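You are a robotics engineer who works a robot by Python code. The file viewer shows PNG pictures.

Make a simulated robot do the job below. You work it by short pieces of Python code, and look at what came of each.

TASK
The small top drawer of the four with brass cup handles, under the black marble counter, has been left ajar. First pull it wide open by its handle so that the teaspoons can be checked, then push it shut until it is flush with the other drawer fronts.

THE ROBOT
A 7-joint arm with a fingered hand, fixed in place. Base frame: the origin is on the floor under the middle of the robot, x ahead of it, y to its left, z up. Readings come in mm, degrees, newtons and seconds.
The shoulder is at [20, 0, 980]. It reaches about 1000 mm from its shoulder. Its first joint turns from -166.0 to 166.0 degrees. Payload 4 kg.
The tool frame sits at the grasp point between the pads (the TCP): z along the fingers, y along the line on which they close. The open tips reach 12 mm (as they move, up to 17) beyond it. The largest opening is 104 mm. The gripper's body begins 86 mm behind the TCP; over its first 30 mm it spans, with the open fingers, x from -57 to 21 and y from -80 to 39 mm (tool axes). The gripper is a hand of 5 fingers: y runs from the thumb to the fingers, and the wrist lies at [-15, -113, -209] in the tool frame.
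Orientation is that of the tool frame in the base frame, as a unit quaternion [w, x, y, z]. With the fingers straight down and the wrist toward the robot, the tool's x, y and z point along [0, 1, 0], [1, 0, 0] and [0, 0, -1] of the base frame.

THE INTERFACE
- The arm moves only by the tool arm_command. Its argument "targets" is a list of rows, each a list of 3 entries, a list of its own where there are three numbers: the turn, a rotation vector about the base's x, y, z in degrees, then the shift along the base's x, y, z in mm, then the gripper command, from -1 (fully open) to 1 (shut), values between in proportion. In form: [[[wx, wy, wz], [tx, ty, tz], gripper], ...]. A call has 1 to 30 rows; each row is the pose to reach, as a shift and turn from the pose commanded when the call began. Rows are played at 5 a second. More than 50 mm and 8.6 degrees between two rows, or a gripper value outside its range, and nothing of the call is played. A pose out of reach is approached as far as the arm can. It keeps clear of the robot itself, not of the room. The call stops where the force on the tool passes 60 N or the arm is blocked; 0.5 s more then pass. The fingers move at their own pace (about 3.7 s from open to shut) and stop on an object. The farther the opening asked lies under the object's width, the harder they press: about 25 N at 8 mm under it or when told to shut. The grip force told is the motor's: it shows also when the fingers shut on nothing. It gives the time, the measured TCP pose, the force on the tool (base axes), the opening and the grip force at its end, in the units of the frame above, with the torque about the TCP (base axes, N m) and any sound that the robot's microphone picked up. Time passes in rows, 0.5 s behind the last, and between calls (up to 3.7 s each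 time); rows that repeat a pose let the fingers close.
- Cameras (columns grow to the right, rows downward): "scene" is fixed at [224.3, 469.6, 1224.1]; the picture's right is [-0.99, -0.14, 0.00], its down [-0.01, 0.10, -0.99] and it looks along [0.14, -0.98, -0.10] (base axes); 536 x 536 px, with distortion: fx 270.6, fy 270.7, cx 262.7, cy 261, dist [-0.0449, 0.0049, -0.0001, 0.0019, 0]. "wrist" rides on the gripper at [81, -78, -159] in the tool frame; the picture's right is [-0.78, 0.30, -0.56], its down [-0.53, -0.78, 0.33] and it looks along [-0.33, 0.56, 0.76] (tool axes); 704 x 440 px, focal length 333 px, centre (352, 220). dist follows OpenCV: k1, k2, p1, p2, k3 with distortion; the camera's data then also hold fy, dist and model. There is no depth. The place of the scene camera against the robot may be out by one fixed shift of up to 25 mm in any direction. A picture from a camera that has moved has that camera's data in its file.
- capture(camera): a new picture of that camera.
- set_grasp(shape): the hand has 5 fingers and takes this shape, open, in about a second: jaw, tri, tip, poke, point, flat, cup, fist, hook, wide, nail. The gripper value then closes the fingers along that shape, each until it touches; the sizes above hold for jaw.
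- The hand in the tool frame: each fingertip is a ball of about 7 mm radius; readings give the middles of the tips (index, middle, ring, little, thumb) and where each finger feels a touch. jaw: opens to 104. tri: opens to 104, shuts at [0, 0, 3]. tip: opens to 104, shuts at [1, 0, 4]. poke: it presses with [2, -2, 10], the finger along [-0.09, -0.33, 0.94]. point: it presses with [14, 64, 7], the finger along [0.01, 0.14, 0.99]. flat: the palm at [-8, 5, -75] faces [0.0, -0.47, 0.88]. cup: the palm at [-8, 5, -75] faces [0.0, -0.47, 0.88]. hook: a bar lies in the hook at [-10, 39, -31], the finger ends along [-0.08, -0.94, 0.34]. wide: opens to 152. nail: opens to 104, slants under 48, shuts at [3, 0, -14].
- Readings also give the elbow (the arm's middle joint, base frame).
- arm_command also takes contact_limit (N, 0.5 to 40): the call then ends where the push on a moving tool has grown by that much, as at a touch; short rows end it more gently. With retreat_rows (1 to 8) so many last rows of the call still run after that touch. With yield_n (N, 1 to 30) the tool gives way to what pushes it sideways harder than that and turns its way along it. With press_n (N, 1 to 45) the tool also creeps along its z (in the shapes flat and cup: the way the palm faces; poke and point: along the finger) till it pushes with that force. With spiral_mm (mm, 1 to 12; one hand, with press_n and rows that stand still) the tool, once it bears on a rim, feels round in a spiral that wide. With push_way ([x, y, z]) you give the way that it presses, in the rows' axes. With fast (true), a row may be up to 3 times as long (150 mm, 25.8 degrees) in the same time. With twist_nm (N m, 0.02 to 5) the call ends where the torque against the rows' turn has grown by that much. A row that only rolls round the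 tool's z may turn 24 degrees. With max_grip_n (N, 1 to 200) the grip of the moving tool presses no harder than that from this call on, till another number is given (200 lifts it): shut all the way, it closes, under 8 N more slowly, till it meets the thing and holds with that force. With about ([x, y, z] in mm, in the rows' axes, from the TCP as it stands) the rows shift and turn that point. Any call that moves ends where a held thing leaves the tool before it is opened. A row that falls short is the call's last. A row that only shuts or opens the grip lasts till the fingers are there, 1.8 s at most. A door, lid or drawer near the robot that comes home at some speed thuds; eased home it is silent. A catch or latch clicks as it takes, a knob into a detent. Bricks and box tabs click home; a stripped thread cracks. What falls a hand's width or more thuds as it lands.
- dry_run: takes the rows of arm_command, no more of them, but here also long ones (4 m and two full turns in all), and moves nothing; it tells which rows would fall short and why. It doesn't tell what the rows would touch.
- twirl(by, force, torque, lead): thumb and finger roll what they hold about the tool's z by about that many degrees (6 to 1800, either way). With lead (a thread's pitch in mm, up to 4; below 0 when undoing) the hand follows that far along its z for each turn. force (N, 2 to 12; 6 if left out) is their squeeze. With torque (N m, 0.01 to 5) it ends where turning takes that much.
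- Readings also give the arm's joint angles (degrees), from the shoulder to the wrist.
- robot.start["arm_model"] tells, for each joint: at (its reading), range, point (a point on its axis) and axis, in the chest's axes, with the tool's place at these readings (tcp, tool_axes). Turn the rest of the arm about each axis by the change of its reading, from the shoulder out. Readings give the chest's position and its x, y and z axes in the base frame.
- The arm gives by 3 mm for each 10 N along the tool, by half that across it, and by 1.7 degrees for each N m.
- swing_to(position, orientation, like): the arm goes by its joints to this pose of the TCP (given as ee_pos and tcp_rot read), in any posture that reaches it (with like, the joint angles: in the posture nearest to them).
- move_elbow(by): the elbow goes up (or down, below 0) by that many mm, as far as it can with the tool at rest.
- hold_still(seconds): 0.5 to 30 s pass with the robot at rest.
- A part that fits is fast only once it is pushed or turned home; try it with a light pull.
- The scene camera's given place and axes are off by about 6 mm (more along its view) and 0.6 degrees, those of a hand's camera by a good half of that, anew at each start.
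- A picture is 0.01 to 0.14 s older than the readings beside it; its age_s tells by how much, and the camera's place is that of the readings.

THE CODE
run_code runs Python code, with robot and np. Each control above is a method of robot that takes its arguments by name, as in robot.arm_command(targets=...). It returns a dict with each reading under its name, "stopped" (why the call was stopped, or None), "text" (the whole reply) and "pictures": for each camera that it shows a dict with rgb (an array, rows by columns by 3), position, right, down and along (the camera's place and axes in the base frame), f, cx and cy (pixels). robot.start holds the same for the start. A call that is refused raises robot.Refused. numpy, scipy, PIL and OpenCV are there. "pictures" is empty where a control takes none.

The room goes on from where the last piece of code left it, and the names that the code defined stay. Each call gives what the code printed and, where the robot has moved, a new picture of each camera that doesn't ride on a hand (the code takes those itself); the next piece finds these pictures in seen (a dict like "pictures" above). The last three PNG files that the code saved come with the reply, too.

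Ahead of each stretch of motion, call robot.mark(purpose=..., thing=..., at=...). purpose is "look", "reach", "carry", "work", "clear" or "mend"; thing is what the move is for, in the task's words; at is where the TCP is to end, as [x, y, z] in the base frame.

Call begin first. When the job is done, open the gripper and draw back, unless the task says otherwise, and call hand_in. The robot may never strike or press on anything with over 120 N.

Request:
begin()

```text
The code runs in /workdir/runs/start0.
t: 0.0
ee_pos: [72.9, -394.9, 880.7]
tcp_rot: [-0.001, 0.708, 0.706, 0.0]
contact_force: [0.3, 0.7, 0.0]
wrist_torque: [0.0, -0.02, -0.01]
opening: 103.7
grasp_force: 0.2
shape: jaw
fingertips: [[5.6, 58.8, 3.0], [-10.8, 59.7, 3.4], [-28.9, 59.2, -0.7], [-42.9, 56.3, -19.0], [0.5, -59.2, 1.5]]
joint angles: [96.8, 19.5, -1.8, 111.4, 42.6, 63.1, -123.2]
elbow: [4.2, -123.9, 1339.6]
chest position: [0.1, -0.2, 979.3]
chest axes: [[1.0, 0.0, 0.0], [0.0, 1.0, 0.0], [0.0, 0.0, 1.0]]
at 0 s; pictures: scene
```

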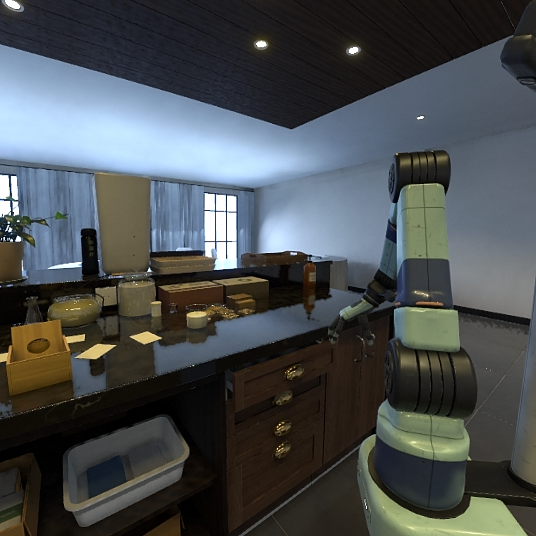

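```python
from PIL import Image
print(robot.start.keys())
print(robot.start['arm_model'])
print(robot.start['text'])
s=robot.capture(camera='scene'); w=robot.capture(camera='wrist')
S=s['pictures']['scene']; W=w['pictures']['wrist']
for P in (S,W): print({k:v for k,v in P.items() if k!='rgb'})
Image.fromarray(S['rgb']).crop((190,270,430,536)).resize((1200,1330),Image.BICUBIC).save('s.png')
Image.fromarray(W['rgb']).resize((1408,880),Image.BICUBIC).save('w.png')
```

```text
dict_keys(['stopped', 'text', 't', 'ee_pos', 'tcp_rot', 'contact_force', 'wrist_torque', 'opening', 'grasp_force', 'shape', 'fingertips', 'joint angles', 'elbow', 'chest position', 'chest axes', 'pictures', 'arm_model'])
{'at': [96.81, 19.51, -1.78, 111.44, 42.58, 63.11, -123.24], 'range': [[-164.0, 164.0], [-84.0, 118.0], [-147.0, 147.0], [2.0, 152.0], [-164.0, 164.0], [-115.0, 115.0], [-172.0, 172.0]], 'point': [[20.0, 0.0, -190.0], [20.0, 0.0, 0.0], [15.5, -37.8, 107.5], [5.0, -126.0, 358.2], [-9.4, -216.8, 278.5], [-40.0, -409.5, 109.1], [2.2, -409.5, 53.2]], 'axis': [[0.0, 0.0, -1.0], [0.993, -0.1185, 0.0], [-0.0396, -0.3317, 0.9426], [0.989, -0.1476, -0.0104], [-0.1182, -0.746, -0.6553], [0.668, -0.5481, 0.5034], [0.6018, -0.0001, -0.7986]], 'slides': [False, False, False, False, False, False, False], 'tcp': [73.5, -394.5, -100.1], 'tool_axes': [[0.0, 1.0, -0.0001], [1.0, 0.0, 0.0], [0.0, -0.0001, -1.0]]}
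t: 0.0
ee_pos: [72.9, -394.9, 880.7]
tcp_rot: [-0.001, 0.708, 0.706, 0.0]
contact_force: [0.3, 0.7, 0.0]
wrist_torque: [0.0, -0.02, -0.01]
opening: 103.7
grasp_force: 0.2
shape: jaw
fingertips: [[5.6, 58.8, 3.0], [-10.8, 59.7, 3.4], [-28.9, 59.2, -0.7], [-42.9, 56.3, -19.0], [0.5, -59.2, 1.5]]
joint angles: [96.8, 19.5, -1.8, 111.4, 42.6, 63.1, -123.2]
elbow: [4.2, -123.9, 1339.6]
chest position: [0.1, -0.2, 979.3]
chest axes: [[1.0, 0.0, 0.0], [0.0, 1.0, 0.0], [0.0, 0.0, 1.0]]
{'position': array([ 224.3,  469.6, 1224.1]), 'right': array([-0.9898, -0.1424,  0.    ]), 'down': array([-0.0142,  0.0988, -0.995 ]), 'along': array([ 0.1417, -0.9849, -0.0998]), 'f': 270.6, 'cx': 262.7, 'cy': 261.0, 'fy': 270.7, 'dist': array([-0.0449,  0.0049, -0.0001,  0.0019,  0.    ]), 'model': 'radial', 'age_s': 0.049}
{'position': array([  -4.1, -312. , 1040.3]), 'right': array([ 0.2948, -0.7762,  0.5573]), 'down': array([-0.7772, -0.534 , -0.3327]), 'along': array([ 0.5559, -0.3351, -0.7607]), 'f': 332.9, 'cx': 352.0, 'cy': 220.0, 'age_s': 0.028}
at 0 s; pictures: s.png, w.png
```

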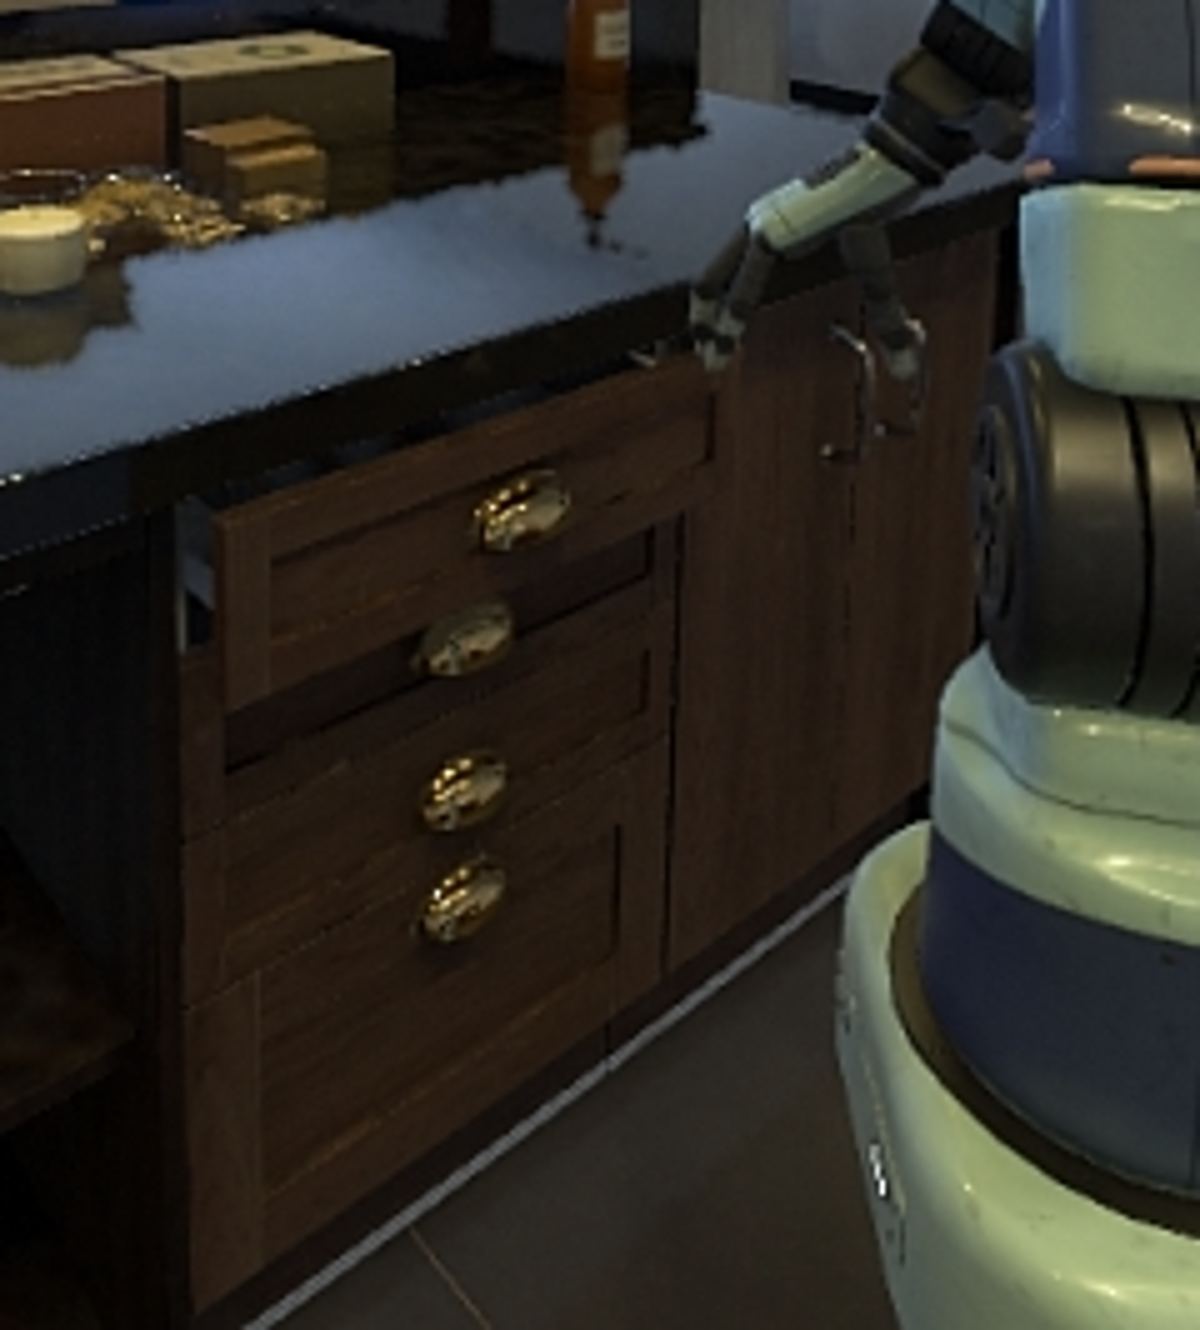

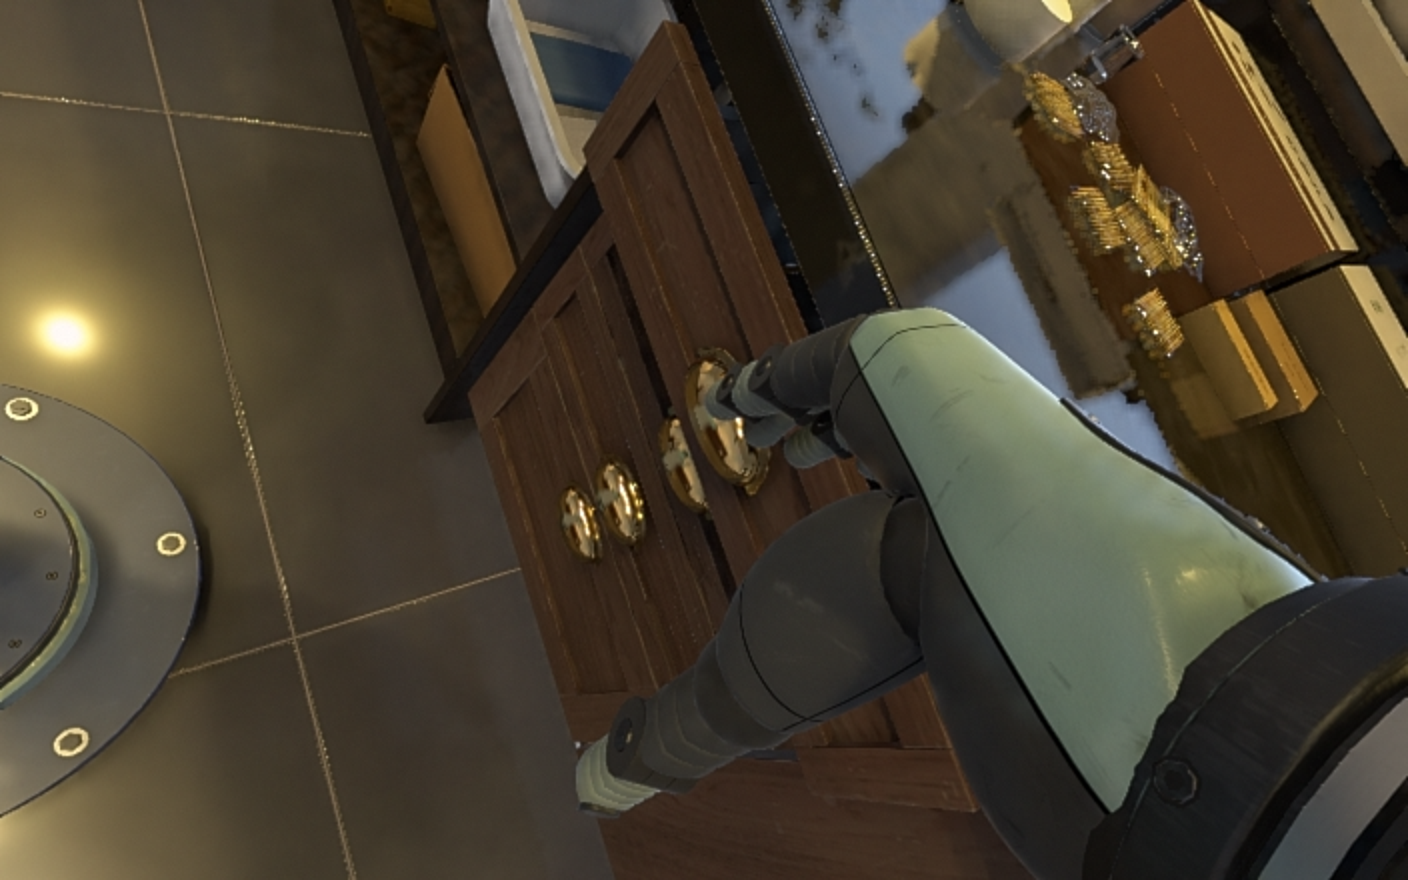

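```python
import cv2
from scipy.spatial.transform import Rotation as Rot
def ray(P,u,v):
    if 'dist' in P:
        K=np.array([[P['f'],0,P['cx']],[0,P['fy'],P['cy']],[0,0,1]])
        x,y=cv2.undistortPoints(np.array([[[u,v]]],float),K,np.array(P['dist']))[0,0]
    else:
        x=(u-P['cx'])/P['f'];y=(v-P['cy'])/P['f']
    d=P['along']+x*P['right']+y*P['down']
    return np.array(P['position'],float),d/np.linalg.norm(d)
def proj(P,X):
    d=np.array(X,float)-P['position']
    c=np.array([d@P['right'],d@P['down'],d@P['along']])
    if 'dist' in P:
        K=np.array([[P['f'],0,P['cx']],[0,P['fy'],P['cy']],[0,0,1]])
        return cv2.projectPoints(c[None],np.zeros(3),np.zeros(3),K,np.array(P['dist']))[0][0,0]
    return np.array([P['cx']+P['f']*c[0]/c[2],P['cy']+P['f']*c[1]/c[2]])
def tri(*rs):
    A=np.zeros((3,3));b=np.zeros(3)
    for o,d in rs:
        M=np.eye(3)-np.outer(d,d);A+=M;b+=M@o
    X=np.linalg.solve(A,b)
    return X,[float(np.linalg.norm(np.cross(X-o,d))) for o,d in rs]
def plane(r,p,n):
    o,d=r;n=np.array(n,float);return o+d*((np.array(p)-o)@n)/(d@n)
def crop(P,box,sc,name,gam=1.0,grid=10):
    im=P['rgb'].astype(float)/255
    im=(im**gam*255).astype(np.uint8)
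    x0,y0,x1,y1=box
    c=cv2.resize(im[y0:y1,x0:x1],None,fx=sc,fy=sc,interpolation=cv2.INTER_CUBIC).copy()
    for x in range((x0//grid+1)*grid,x1,grid):
        X=int((x-x0+.5)*sc);cv2.line(c,(X,0),(X,8),(255,255,0),1);cv2.putText(c,str(x),(X-12,20),0,.4,(255,255,0),1)
    for y in range((y0//grid+1)*grid,y1,grid):
        Y=int((y-y0+.5)*sc);cv2.line(c,(0,Y),(8,Y),(255,255,0),1);cv2.putText(c,str(y),(10,Y+4),0,.4,(255,255,0),1)
    Image.fromarray(c).save(name)
crop(S,(215,330,345,470),9,'s.png',.6)
crop(W,(265,160,405,295),8,'w.png',.7)
def sp(x,y): return (190+x/5-.5,270+y/5-.5)
def wp(x,y): return (x/2-.5,y/2-.5)
prs={'TL':(sp(222,518),wp(668,22)),'BL':(sp(226,712),wp(585,152)),'h1':(sp(523,512),wp(722,420)),'h3':(sp(463,792),wp(620,502)),'h4':(sp(463,902),wp(581,523)),'h2':(sp(467,640),wp(685,462)),'bot':(sp(192,1312),wp(470,395)),'TR':(sp(742,345),wp(975,812)),'BR':(sp(735,492),wp(803,790))}
for k,(a,b) in prs.items():
    X,e=tri(ray(S,*a),ray(W,*b));print(k,X.round(1),np.round(e,1))
```

```text
TL [ 423.3 -294.   799.2] [0.8 0.8]
BL [ 424.  -292.7  672.9] [1.8 1.8]
h1 [ 243.3 -454.2  732.2] [1. 1.]
h3 [ 288.7 -498.7  473.7] [0.9 0.9]
h4 [ 289.2 -497.9  379.1] [2.6 2.6]
h2 [ 285.4 -494.   604.5] [0.5 0.5]
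bot [ 470.1 -334.2  160.4] [1.7 1.7]
TR [  73.8 -621.7  802.7] [2.3 2.3]
BR [  75.7 -622.   675.4] [2.5 2.5]
at 0 s; pictures: s.png, w.png
```

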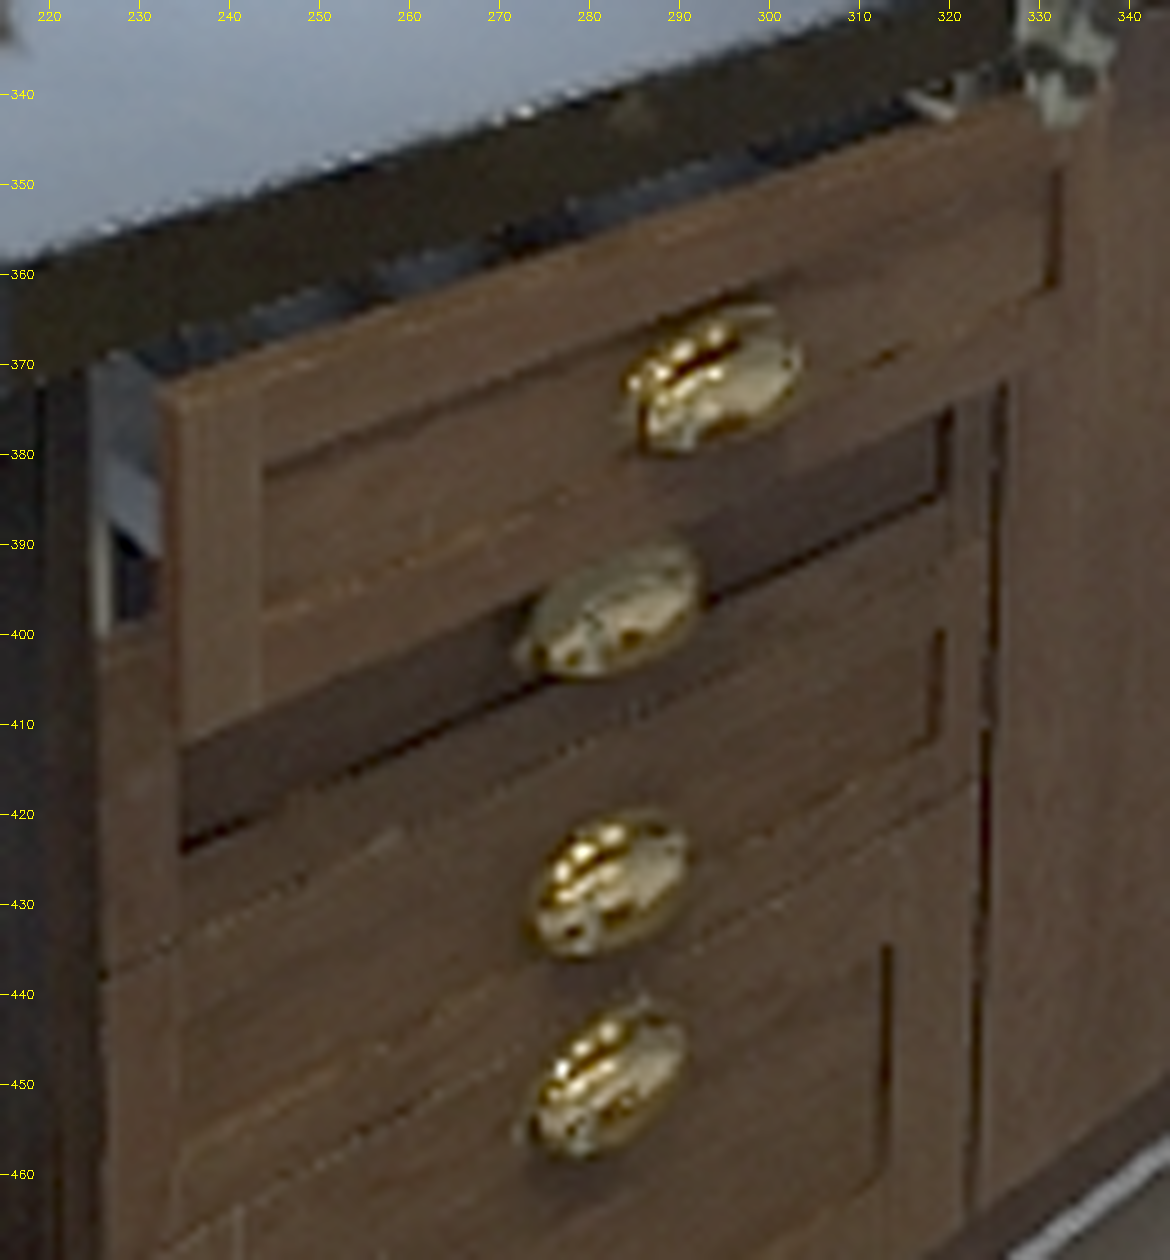

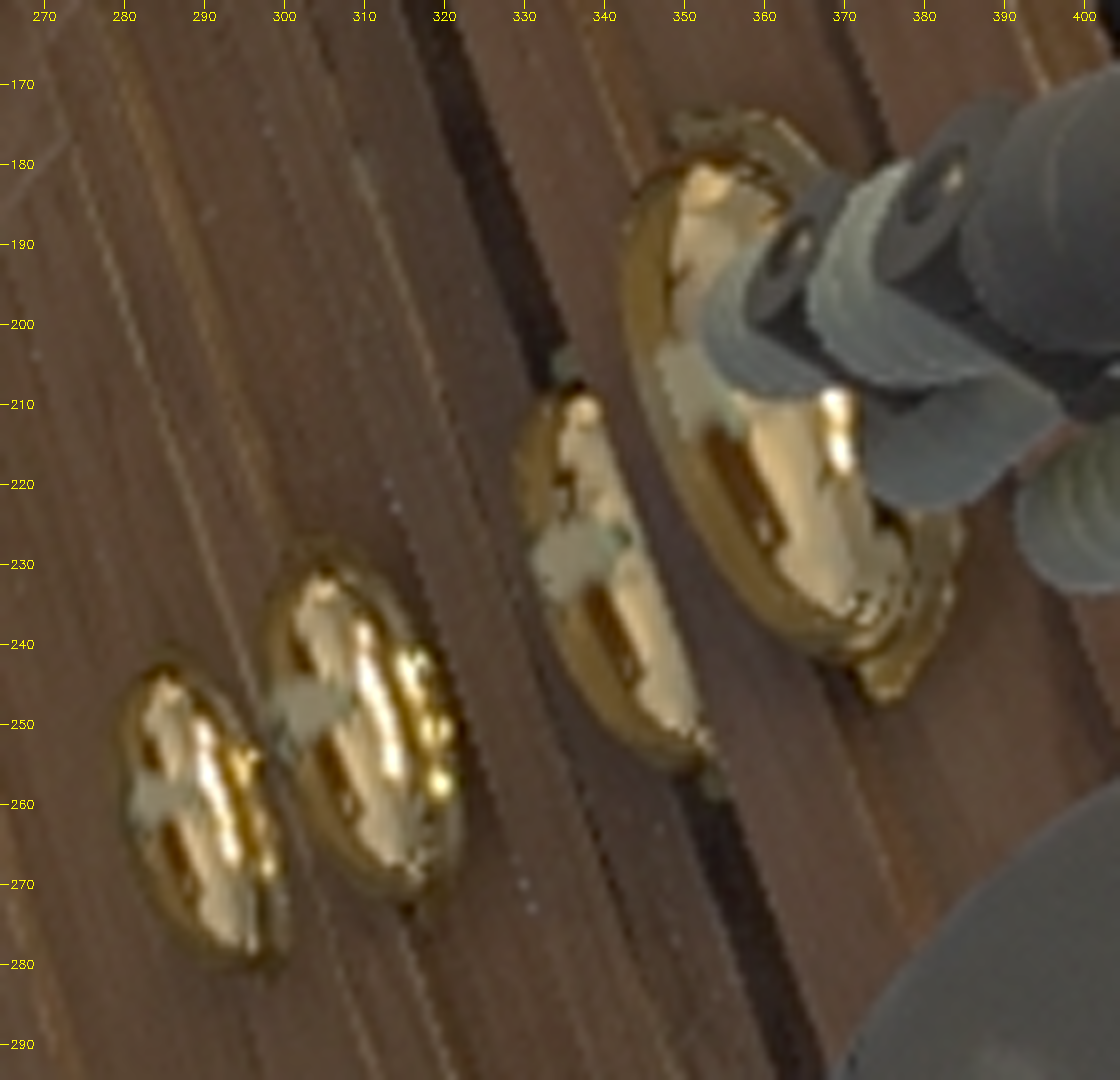

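```python
def Rq(q): return Rot.from_quat([q[1],q[2],q[3],q[0]]).as_matrix()
def qR(R):
    q=Rot.from_matrix(R).as_quat();return [float(q[3]),float(q[0]),float(q[1]),float(q[2])]
AM=robot.start['arm_model'];CH=np.array(robot.start['chest position'])
def fk(q):
    R=np.eye(3);t=np.zeros(3);pts=[];axs=[]
    for i in range(7):
        p=np.array(AM['point'][i]);a=np.array(AM['axis'][i]);a=a/np.linalg.norm(a)
        pts.append(R@p+t+CH);axs.append(R@a)
        Ri=Rot.from_rotvec(a*np.radians(q[i]-AM['at'][i])).as_matrix()
        t=R@(p-Ri@p)+t;R=R@Ri
    return R@np.array(AM['tcp'])+t+CH,R@np.array(AM['tool_axes']).T,np.array(pts),np.array(axs)
def avg(cam,n=8):
    ps=[robot.capture(camera=cam)['pictures'][cam] for _ in range(n)]
    P=dict(ps[-1]);P['rgb']=np.mean([p['rgb'].astype(float) for p in ps],0).round().astype(np.uint8);return P
r=robot.start
p0=np.array(r['ee_pos']);R0=Rq(r['tcp_rot']);q0=np.array(r['joint angles'])
tips=[p0+R0@np.array(t) for t in r['fingertips']]
for t in tips: print(t.round(1),proj(S,t).round(1),proj(W,t).round(1))
for p in fk(q0)[2]: print(p.round(),proj(S,p).round(1))
crop(S,(315,265,415,360),11,'s.png',.6)
crop(S,(330,130,536,536),3,'s2.png',.7,20)
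for z in (900,850,800,750,700,650): print(z,proj(S,[20,0,z]).round())
for px in [(200,560),(0,385),(0,815),(150,720)]: print(plane(ray(W,*wp(*px)),[0,0,0],[0,0,1]).round())
```

```text
[ 131.7 -389.5  877.6] [329.1 342. ] [366.  205.1]
[ 132.6 -405.9  877.2] [328.4 340.2] [384.  217.4]
[ 132.  -424.   881.3] [328.1 336.9] [406.6 229.8]
[ 129.1 -438.   899.6] [328.7 330.2] [439.4 235.8]
[  13.7 -394.2  879.3] [366.7 342.7] [309.  394.1]
[ 20.  -0. 789.] [410.1 473.5]
[ 20.  -0. 979.] [418.6 376.8]
[  16.  -38. 1087.] [416.6 310.3]
[   5. -126. 1338.] [410.6 178.4]
[  -9. -217. 1258.] [400.5 219.9]
[ -40. -410. 1089.] [386.1 277.5]
[   2. -410. 1033.] [371.4 294.6]
900 [415. 419.]
850 [413. 444.]
800 [411. 468.]
750 [408. 492.]
700 [406. 515.]
650 [404. 537.]
[ 158. -180.    0.]
[239. 106.   0.]
[-135. -186.    0.]
[ -16. -245.    0.]
at 0 s; pictures: s.png, s2.png
```

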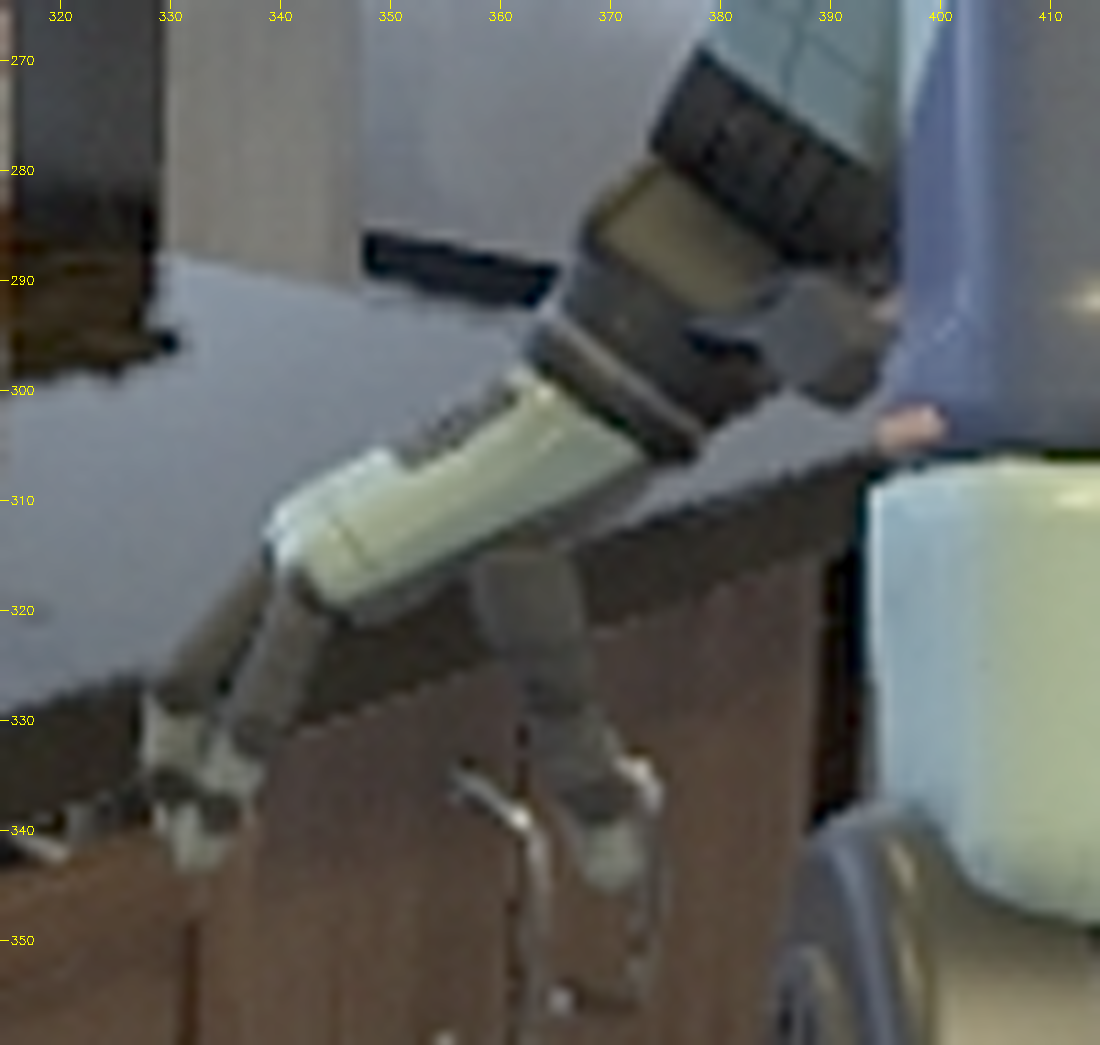

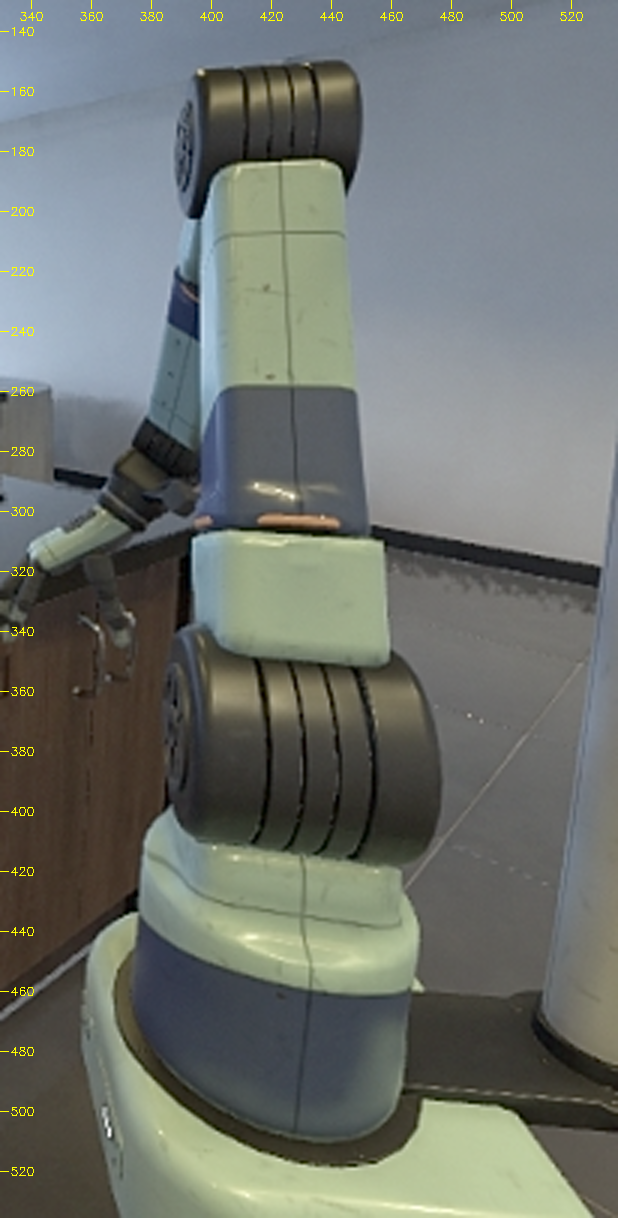

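```python
S0=avg('scene');W0=avg('wrist')
S2=dict(S0);S2['position']=S0['position']+np.array([12,-4,0])
crop(S0,(340,400,536,536),6,'s.png',.7)
for px in [(374,434),(364,440),(359,460),(364,490),(375,515),(395,535),(500,499),(470,497),(527,535),(470,458)]:
    print(px,[plane(ray(S2,*px),[0,0,z],[0,0,1]).round() for z in (790,775)])
print('mast')
for px in [(508,468),(515,482),(535,490),(468,461),(466,494),(535,498)]:
    print(px,[plane(ray(S2,*px),[0,0,z],[0,0,1]).round() for z in (790,775,750)])
crop(W0,(270,0,460,180),6,'w.png',.6)
crop(W0,(340,320,520,440),7,'w2.png',.6)
```

```text
(374, 434) [array([  72., -101.,  790.]), array([  67., -120.,  775.])]
(364, 440) [array([ 98., -80., 790.]), array([ 93., -99., 775.])]
(359, 460) [array([119., -24., 790.]), array([115., -41., 775.])]
(364, 490) [array([123.,  40., 790.]), array([119.,  26., 775.])]
(375, 515) [array([115.,  83., 790.]), array([111.,  69., 775.])]
(395, 535) [array([ 94., 110., 790.]), array([ 89.,  97., 775.])]
(500, 499) [array([-97.,  34., 790.]), array([-109.,   19.,  775.])]
(470, 497) [array([-50.,  35., 790.]), array([-60.,  20., 775.])]
(527, 535) [array([-97.,  90., 790.]), array([-109.,   77.,  775.])]
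(470, 458) [array([-98., -52., 790.]), array([-109.,  -70.,  775.])]
mast
(508, 468) [array([-155.,  -34.,  790.]), array([-169.,  -51.,  775.]), array([-191.,  -80.,  750.])]
(515, 482) [array([-146.,   -3.,  790.]), array([-159.,  -19.,  775.]), array([-181.,  -46.,  750.])]
(535, 490) [array([-168.,   11.,  790.]), array([-182.,   -5.,  775.]), array([-206.,  -31.,  750.])]
(468, 461) [array([-90., -44., 790.]), array([-101.,  -62.,  775.]), array([-120.,  -91.,  750.])]
(466, 494) [array([-46.,  30., 790.]), array([-56.,  15., 775.]), array([-72., -11., 750.])]
(535, 498) [array([-156.,   27.,  790.]), array([-170.,   12.,  775.]), array([-193.,  -14.,  750.])]
at 0 s; pictures: s.png, w.png, w2.png
```

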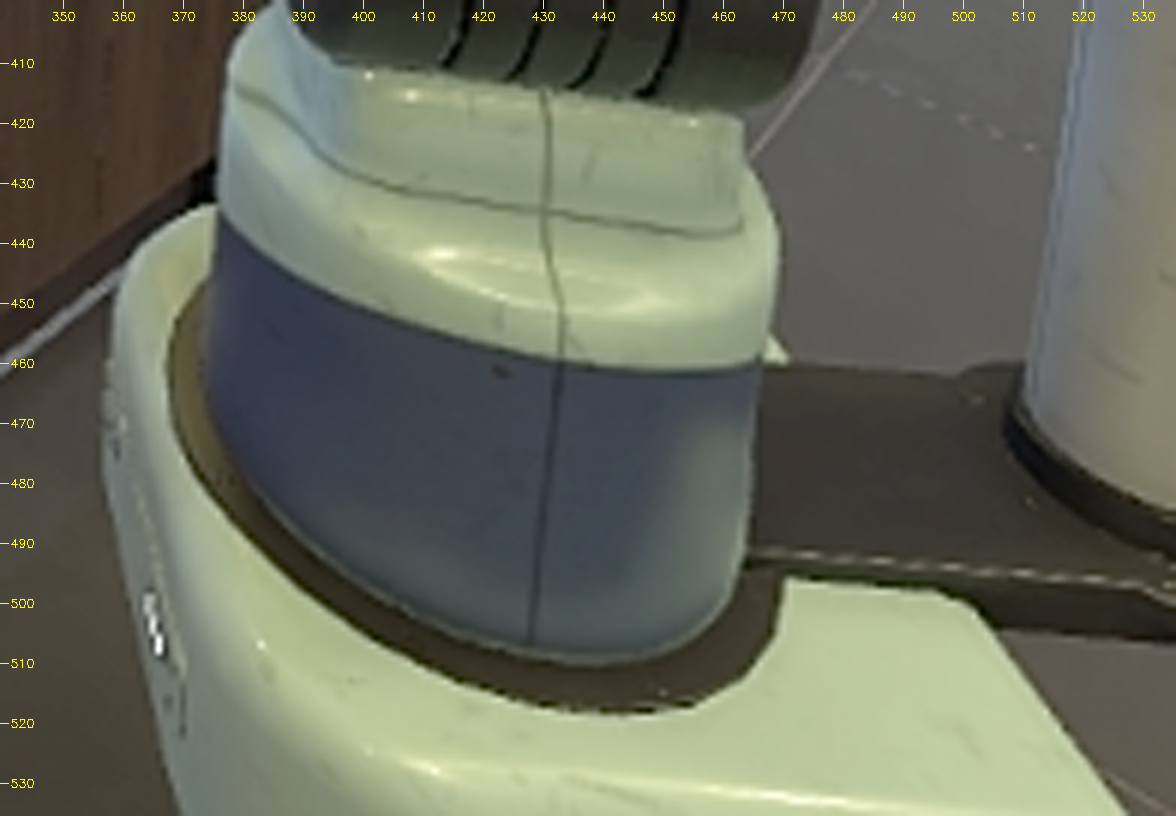

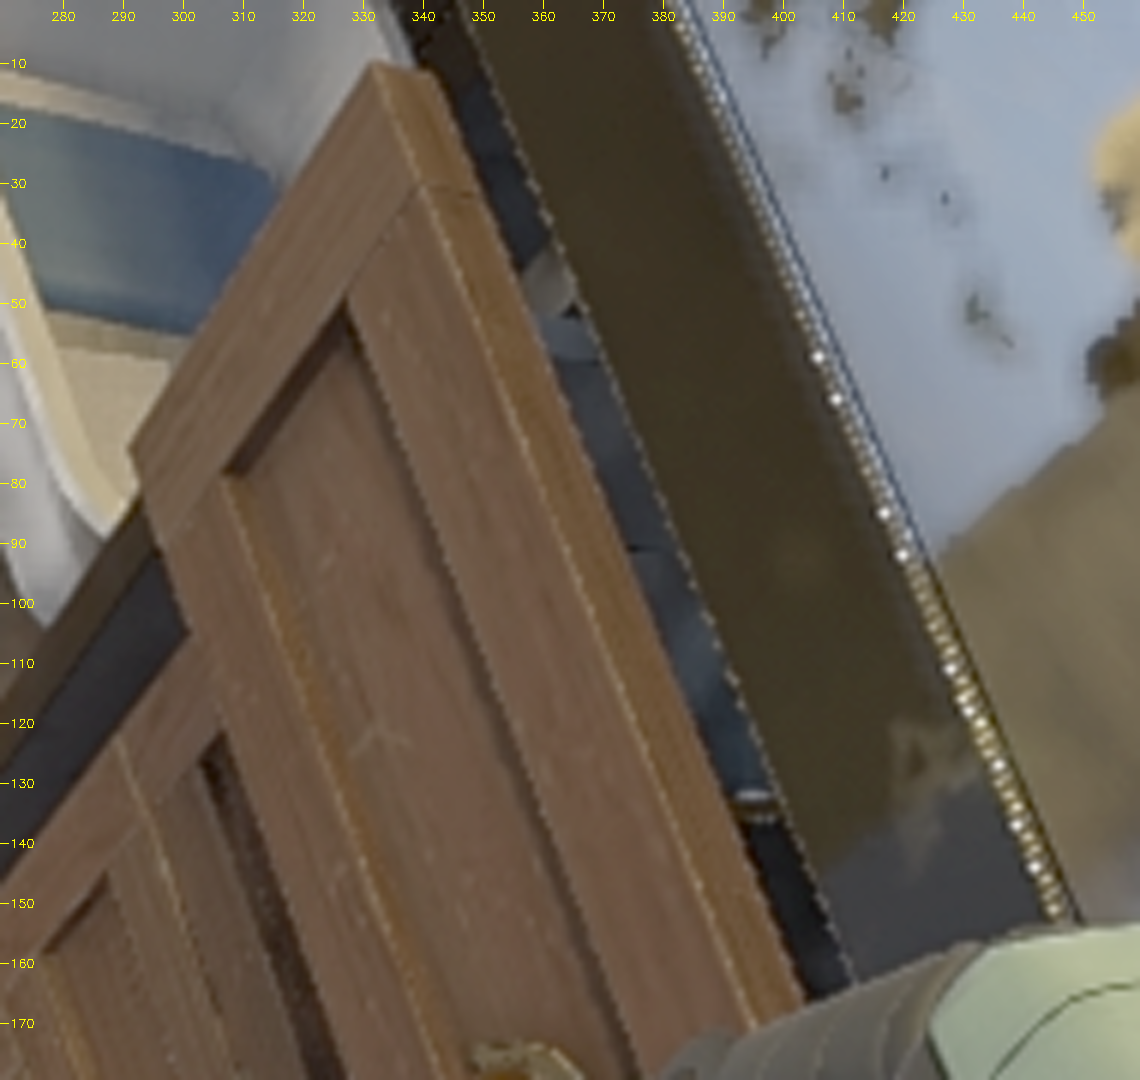

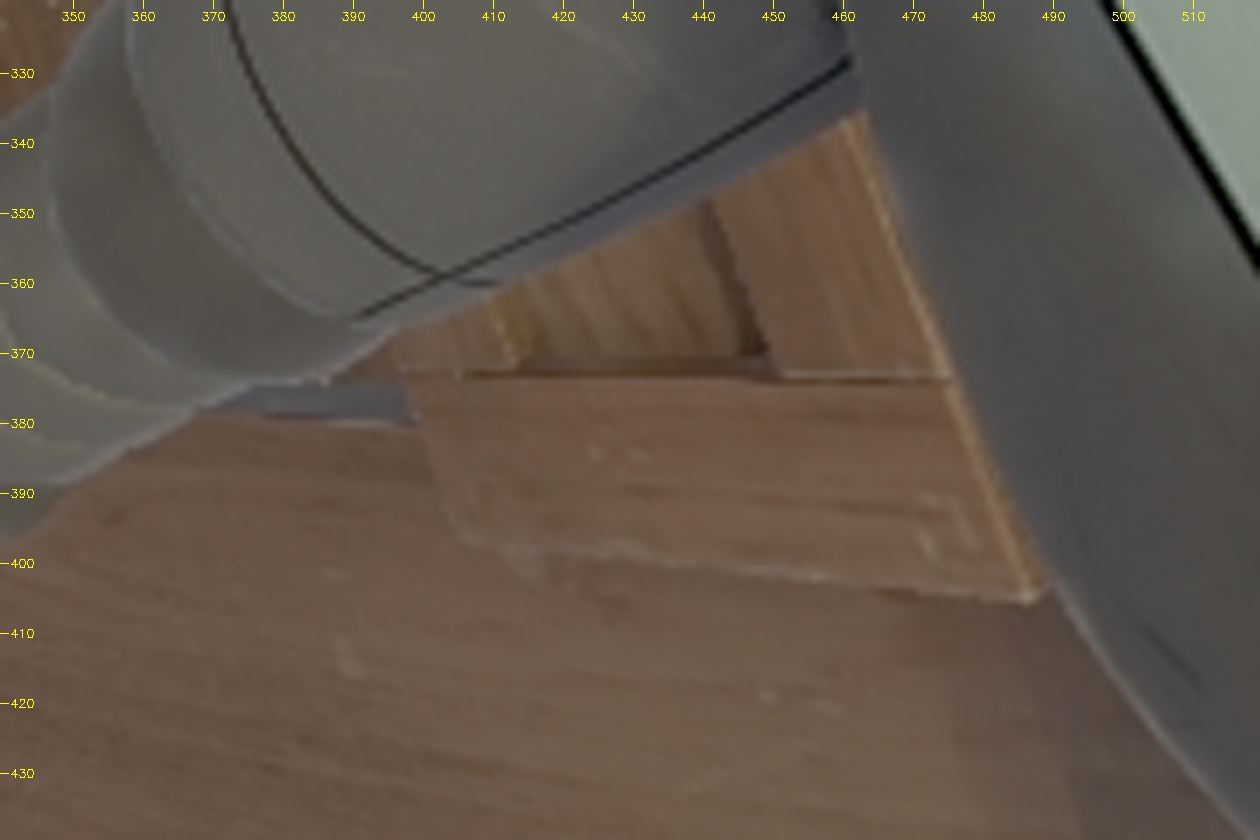

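```python
from scipy.optimize import least_squares
def adj(P,d):
    Q=dict(P);A=np.array([P['right'],P['down'],P['along']]).T
    Q['position']=P['position']+A@d[:3]
    B=A@Rot.from_rotvec(np.radians(d[3:6])).as_matrix()
    Q['right'],Q['down'],Q['along']=B.T;return Q
# model: centre of top drawer face (x,y), yaw, half width, ztop, zbot, stile, rail, ajar
def frame(m):
    a=np.radians(m[2]);n=np.array([np.cos(a),np.sin(a),0]);u=np.array([-n[1],n[0],0]);return np.array([m[0],m[1],0]),u,n
Z=np.array([0,0,1.])
def pts(m):
    c,u,n=frame(m);hw,zt,zb,st,ra,aj,pit=m[3:10]
    f=lambda a,b,z:c+a*u+b*n+z*Z
    return dict(TL=f(-hw,0,zt),BL=f(-hw,0,zb),TR=f(hw,0,zt),BR=f(hw,0,zb),iTL=f(-hw+st,0,zt-ra),iBL=f(-hw+st,0,zb+ra),iTR=f(hw-st,0,zt-ra),iBR=f(hw-st,0,zb+ra),
      sTL=f(-hw+st,0,zt),sTR=f(hw-st,0,zt),iBL2=f(-hw+st,-aj,zb+ra-pit),iBR2=f(hw-st,-aj,zb+ra-pit),BL2=f(-hw,-aj,zb-pit),iTL3=f(-hw+st,-aj,zt-ra-2*pit),iBL3=f(-hw+st,-aj,zb+ra-2*pit),iTR3=f(hw-st,-aj,zt-ra-2*pit),iBR3=f(hw-st,-aj,zb+ra-2*pit),TL2=f(-hw,-aj,zt-pit))
obsS=dict(TL=(234.3,374.3),BL=(234.7,412.8),iTL=(243.7,381.3),iBL=(243.7,399.3),iTR=(332.4,348.2),iBR=(331.9,361.8),iBL2=(234.6,424.6),iBR2=(319.8,384.6),BL2=(226,438),iTR3=(319.5,399.2),iBR3=(318.9,412),TL2=(225.7,402.3))
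obsW=dict(TL=(331.4,9.8),BL=(290.8,74.8),iTL=(326.7,49.5),iBL=(306.2,78.6),TR=(486.7,405.6),BR=(405.8,397.2),iTR=(450.8,373.5),iBR=(411,373.3),sTL=(339.3,30.6),sTR=(475,373.8),iBL2=(302.8,126.2),BL2=(288.8,122.3),iTL3=(287,144.8),iBL3=(276.5,158.6))
WV=[(W0,obsW)]
def res(x):
    m=x[:10];dS=x[10:16];dW=x[16:22];P=pts(m);Sa=adj(S0,dS);o=[]
    for k,v in obsS.items(): o+=list((proj(Sa,P[k])-v)/.5)
    for Wi,ob in WV:
        Wa=adj(Wi,dW)
        for k,v in ob.items(): o+=list((proj(Wa,P[k])-v)/.6)
    o+=list((proj(Sa,tips[4])-(369.8,342.5))/.6)+list((proj(Sa,tips[0])-(332.2,341.6))/.6)
    o+=list((proj(Sa,[20,0,979.3])-(429,378))/3)+list((proj(Sa,[4.2,-123.9,1339.6])-(418.5,177))/2)+list((proj(Sa,[20,0,789])-(418.5,476))/3)
    o+=list(dS[:3]/14)+list(dS[3:]/.4)+list(dW[:3]/2.2)+list(dW[3:]/.25)
    return np.array(o)
x0=np.r_[249,-458,133.2,240,800,674,40,32,60,130,np.zeros(12)]
sol=least_squares(res,x0);x=sol.x
print(x.round(2),np.sqrt(np.diag(np.linalg.inv(sol.jac.T@sol.jac))).round(1),res(x).round(1))
c,u,n=frame(x);Wa=adj(W0,x[16:22]);Sa=adj(S0,x[10:16])
def loc(X): return np.array([(X-c)@u,(X-c)@n,X[2]])
for d in (0,-4,-8):
  print('depth',d)
  for px in [(348,174.5),(374.5,247),(357,173.5),(384.5,226)]: print(px,loc(plane(ray(Wa,*px),c+d*n,n)).round(1))
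print('recess',loc(plane(ray(Wa,310,78.6),[0,0,x[5]+x[7]],Z)).round(1), 'thick',loc(plane(ray(Wa,341,11.5),[0,0,x[4]],Z)).round(1))
for z in (715,722):
  print('rim',z)
  for px in [(349,180),(344,184),(342,194),(344,208),(349,221),(355,232),(362,239),(370,242.5)]: print(px,loc(plane(ray(Wa,*px),[0,0,z],Z)).round(1))
print('counter',[loc(plane(ray(Wa,*px),[0,0,x[4]+4],Z)).round(1) for px in [(348,4),(410,160)]])
```

```text
[ 2.5381e+02 -4.6237e+02  1.3453e+02  2.4545e+02  7.9525e+02  6.7064e+02
  3.2040e+01  3.2250e+01  5.8550e+01  1.2600e+02 -1.3840e+01  6.0900e+00
  5.3100e+00  1.6000e-01  2.3000e-01 -3.9000e-01  1.1000e-01 -3.0000e-02
 -1.1000e-01  8.0000e-02  1.0000e-02  1.0000e-02] [1.8 3.3 0.2 1.8 2.3 3.1 0.5 0.6 1.3 1.3 4.2 3.3 4.6 0.2 0.2 0.2 1.8 2.
 1.8 0.2 0.2 0.2] [ 0.3  0.5  0.2 -1.1 -0.6 -0.1 -0.4 -0.4  0.3 -0.3  0.1  0.7 -0.5  0.8
  0.4  0.3  0.4 -0.9 -0.1 -0.6  0.2 -0.9 -0.2  1.9 -0.1 -0.7 -0.9  0.4
  0.1 -0.3 -0.1  0.9  0.5 -0.  -2.2 -0.3 -0.7  0.2  2.9 -0.8  0.6 -0.
 -0.6  0.6 -1.1  1.1  1.4 -1.5  0.9  0.1 -0.7  0.7  0.3  0.4  0.   0.4
 -0.9 -0.6  0.1 -0.7 -0.6 -0.6 -1.   0.4  0.4  0.4  0.6 -1.   0.1 -0.
 -0.   0.3  0.   0.1]
depth 0
(348, 174.5) [-53.2   0.  717.1]
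(374.5, 247) [ 50.5   0.  716.9]
(357, 173.5) [-46.3   0.  734.3]
(384.5, 226) [ 31.9  -0.  747.7]
depth -4
(348, 174.5) [-55.   -4.  712.6]
(374.5, 247) [ 50.1  -4.  712.4]
(357, 173.5) [-48.  -4. 730.]
(384.5, 226) [ 31.2  -4.  743.7]
depth -8
(348, 174.5) [-56.8  -8.  708.1]
(374.5, 247) [ 49.7  -8.  707.9]
(357, 173.5) [-49.7  -8.  725.8]
(384.5, 226) [ 30.6  -8.  739.6]
recess [-215.2   -7.4  702.9] thick [-246.7  -16.2  795.3]
rim 715
(349, 180) [-4.60e+01 -1.00e-01  7.15e+02]
(344, 184) [-41.2  10.6 715. ]
(342, 194) [-27.8  19.7 715. ]
(344, 208) [ -8.8  24.4 715. ]
(349, 221) [  9.3  23.9 715. ]
(355, 232) [ 24.9  20.7 715. ]
(362, 239) [ 35.9  13.7 715. ]
(370, 242.5) [ 43.1   3.  715. ]
rim 722
(349, 180) [-43.3   6.1 722. ]
(344, 184) [-38.6  16.6 722. ]
(342, 194) [-25.5  25.5 722. ]
(344, 208) [ -6.9  30.1 722. ]
(349, 221) [ 10.8  29.6 722. ]
(355, 232) [ 26.1  26.5 722. ]
(362, 239) [ 36.9  19.6 722. ]
(370, 242.5) [ 43.8   9.1 722. ]
counter [array([-258.7,  -30.3,  799.3]), array([-30.2, -28.5, 799.3])]
at 0 s; pictures: none, as the robot has not moved
```

```python
np.set_printoptions(suppress=True,linewidth=160)
def Rtool(yaw,pitch):
    h=-n*np.cos(np.radians(yaw))-u*np.sin(np.radians(yaw))
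    z=h*np.cos(np.radians(pitch))+Z*np.sin(np.radians(pitch))
    y=h*np.sin(np.radians(pitch))-Z*np.cos(np.radians(pitch))
    return np.array([np.cross(y,z),y,z]).T
def wl(a,b,z): return c+a*u+b*n+z*Z
def rows_from(p,R,poses):
    return [[Rot.from_matrix(Ri@R.T).as_rotvec(degrees=True).tolist(),(np.array(pi)-p).tolist(),float(g)] for pi,Ri,g in poses]
def ease(N,k=4):
    v=np.minimum(np.minimum(np.arange(1,N+1),np.arange(N,0,-1)),k).astype(float);return np.cumsum(v)/v.sum()
R1=Rtool(42,18);p1=wl(22,80,728);print(p1,R1.round(2))
ax=np.array([0,.6018,.7986])
Rr=lambda s:Rot.from_rotvec(ax*np.pi*s).as_matrix()
rest=Rot.from_matrix(R1@(R0@Rr(1)).T).as_rotvec()
piv=np.array([-15,10,-46.])
poses=[]
for s in ease(27,4):
    Ri=Rot.from_rotvec(rest*s).as_matrix()@R0@Rr(s)
    pv=(p0+R0@piv)*(1-s)+(p1+R1@piv)*s
    poses.append((pv-Ri@piv,Ri,-1+1.2*s))
rows=rows_from(p0,R0,poses)
key=[[24,65,10],[-58,41,-12],[0,-68,10],[105,-78,-159],[-15,-113,-209]]
print('min n',[round(min(loc(p+R@np.array(k))[1] for p,R,g in poses)) for k in key])
print(max(np.degrees(Rot.from_matrix(a[1]@b[1].T).magnitude()) for a,b in zip(poses[1:],poses)))
print(robot.dry_run(targets=rows)['text'])
ext=poses[2::3]+[(wl(0,12+s,745),R1,.2) for s in (0,60,120,180,220,260,300,330,350)]+[(wl(0,12+s,745),R1,.2) for s in (200,50,-62)]
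d=robot.dry_run(targets=rows_from(p0,R0,ext));print(d)
```

```text
[ 182.02941818 -420.77045145  728.        ] [[-0.06  0.31  0.95]
 [-1.   -0.02 -0.06]
 [ 0.   -0.95  0.31]]
min n [42, 105, 89, 134, 244]
7.7120352705016435
every row is in reach
fingertips at the last pose, as now bent (base frame): [[203.0, -428.0, 673.0], [205.0, -411.0, 672.0], [202.0, -394.0, 671.0], [185.0, -378.0, 667.0], [166.0, -419.0, 784.0]]
{'stopped': None, 'text': "would fall short: row 18 (row 18: the arm would meet the robot's body; short by 19.0 mm and 0.0 degrees; another posture of the arm reaches the last pose)\nfingertips at the last pose, as now bent (base frame): [[310.0, -505.0, 690.0], [312.0, -488.0, 689.0], [309.0, -471.0, 688.0], [292.0, -455.0, 684.0], [273.0, -496.0, 801.0]]", 'would fall short': "row 18 (row 18: the arm would meet the robot's body; short by 19.0 mm and 0.0 degrees; another posture of the arm reaches the last pose)", 'fingertips at the last pose, as now bent (base frame)': [[310.0, -505.0, 690.0], [312.0, -488.0, 689.0], [309.0, -471.0, 688.0], [292.0, -455.0, 684.0], [273.0, -496.0, 801.0]], 'pictures': {}}
at 0 s; pictures: scene
```

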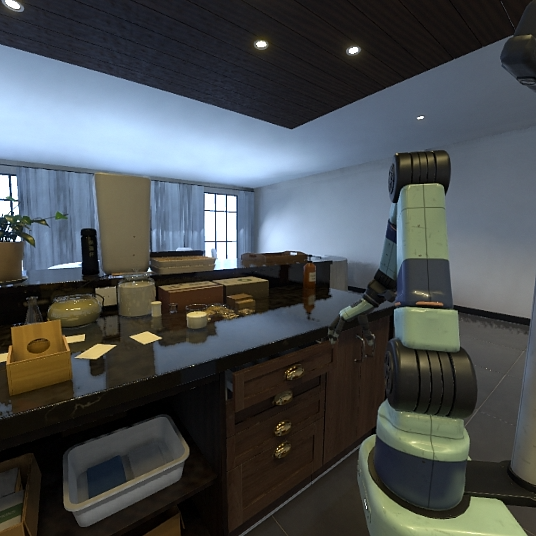

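```python
robot.mark(purpose='reach',thing='brass cup handle of the small top drawer',at=p1.round().tolist())
r=robot.set_grasp(shape='nail');print(r['text'])
cur=[p0,R0,-1]
def go(poses,**kw):
    global r
    r=robot.arm_command(targets=rows_from(cur[0],cur[1],poses),**kw)
    if r['stopped']: cur[:]=[np.array(r['ee_pos']),Rq(r['tcp_rot']),poses[-1][2]]
    else: cur[:]=[np.array(poses[-1][0]),poses[-1][1],poses[-1][2]]
    print(r['text']);print('loc',loc(np.array(r['ee_pos'])).round(1),'index',loc(tipw(0)).round(1),'thumb',loc(tipw(4)).round(1))
    return r
def tipw(i): return np.array(r['ee_pos'])+Rq(r['tcp_rot'])@np.array(r['fingertips'][i])
go(poses)
S1=avg('scene');W1=avg('wrist');r1=r
Image.fromarray(W1['rgb']).resize((1408,880),Image.BICUBIC).save('w.png')
crop(S1,(270,330,400,420),9,'s.png',.6)
```

```text
t: 0.9
ee_pos: [72.9, -395.0, 880.8]
tcp_rot: [-0.001, 0.708, 0.706, 0.0]
contact_force: [0.6, 0.0, 0.4]
wrist_torque: [0.0, 0.02, 0.02]
opening: 103.2
grasp_force: 0.0
shape: nail
fingertips: [[1.0, 58.2, 2.9], [-9.2, -3.3, -43.3], [-25.2, -7.2, -52.2], [-36.6, -8.2, -55.6], [0.5, -59.2, 1.5]]
joint angles: [96.8, 19.5, -1.8, 111.4, 42.6, 63.1, -123.2]
elbow: [4.2, -123.9, 1339.6]
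chest position: [0.1, -0.2, 979.3]
chest axes: [[1.0, 0.0, 0.0], [0.0, 1.0, 0.0], [0.0, 0.0, 1.0]]
t: 6.8
ee_pos: [181.8, -421.6, 726.4]
tcp_rot: [-0.552, 0.404, -0.429, 0.59]
contact_force: [0.8, -0.2, 0.1]
wrist_torque: [0.02, -0.02, 0.0]
opening: 42.0
grasp_force: 0.0
shape: nail
fingertips: [[0.9, 28.0, -14.2], [-9.3, -4.1, -47.0], [-25.1, -6.1, -54.3], [-36.3, -8.1, -61.3], [2.4, -27.5, -14.5]]
joint angles: [97.0, 64.1, -3.5, 107.6, 82.9, 74.9, 8.2]
elbow: [-21.0, -337.8, 1144.3]
joints allow a turn about the tool's z of: [140.0, -200.0]
chest position: [0.1, -0.2, 979.3]
chest axes: [[1.0, 0.0, 0.0], [0.0, 1.0, 0.0], [0.0, 0.0, 1.0]]
loc [ 22.7  79.6 726.4] index [ 26.8  82.6 695.4] thumb [ 39.3  94.6 748.2]
at 7 s; pictures: scene, w.png, s.png
```

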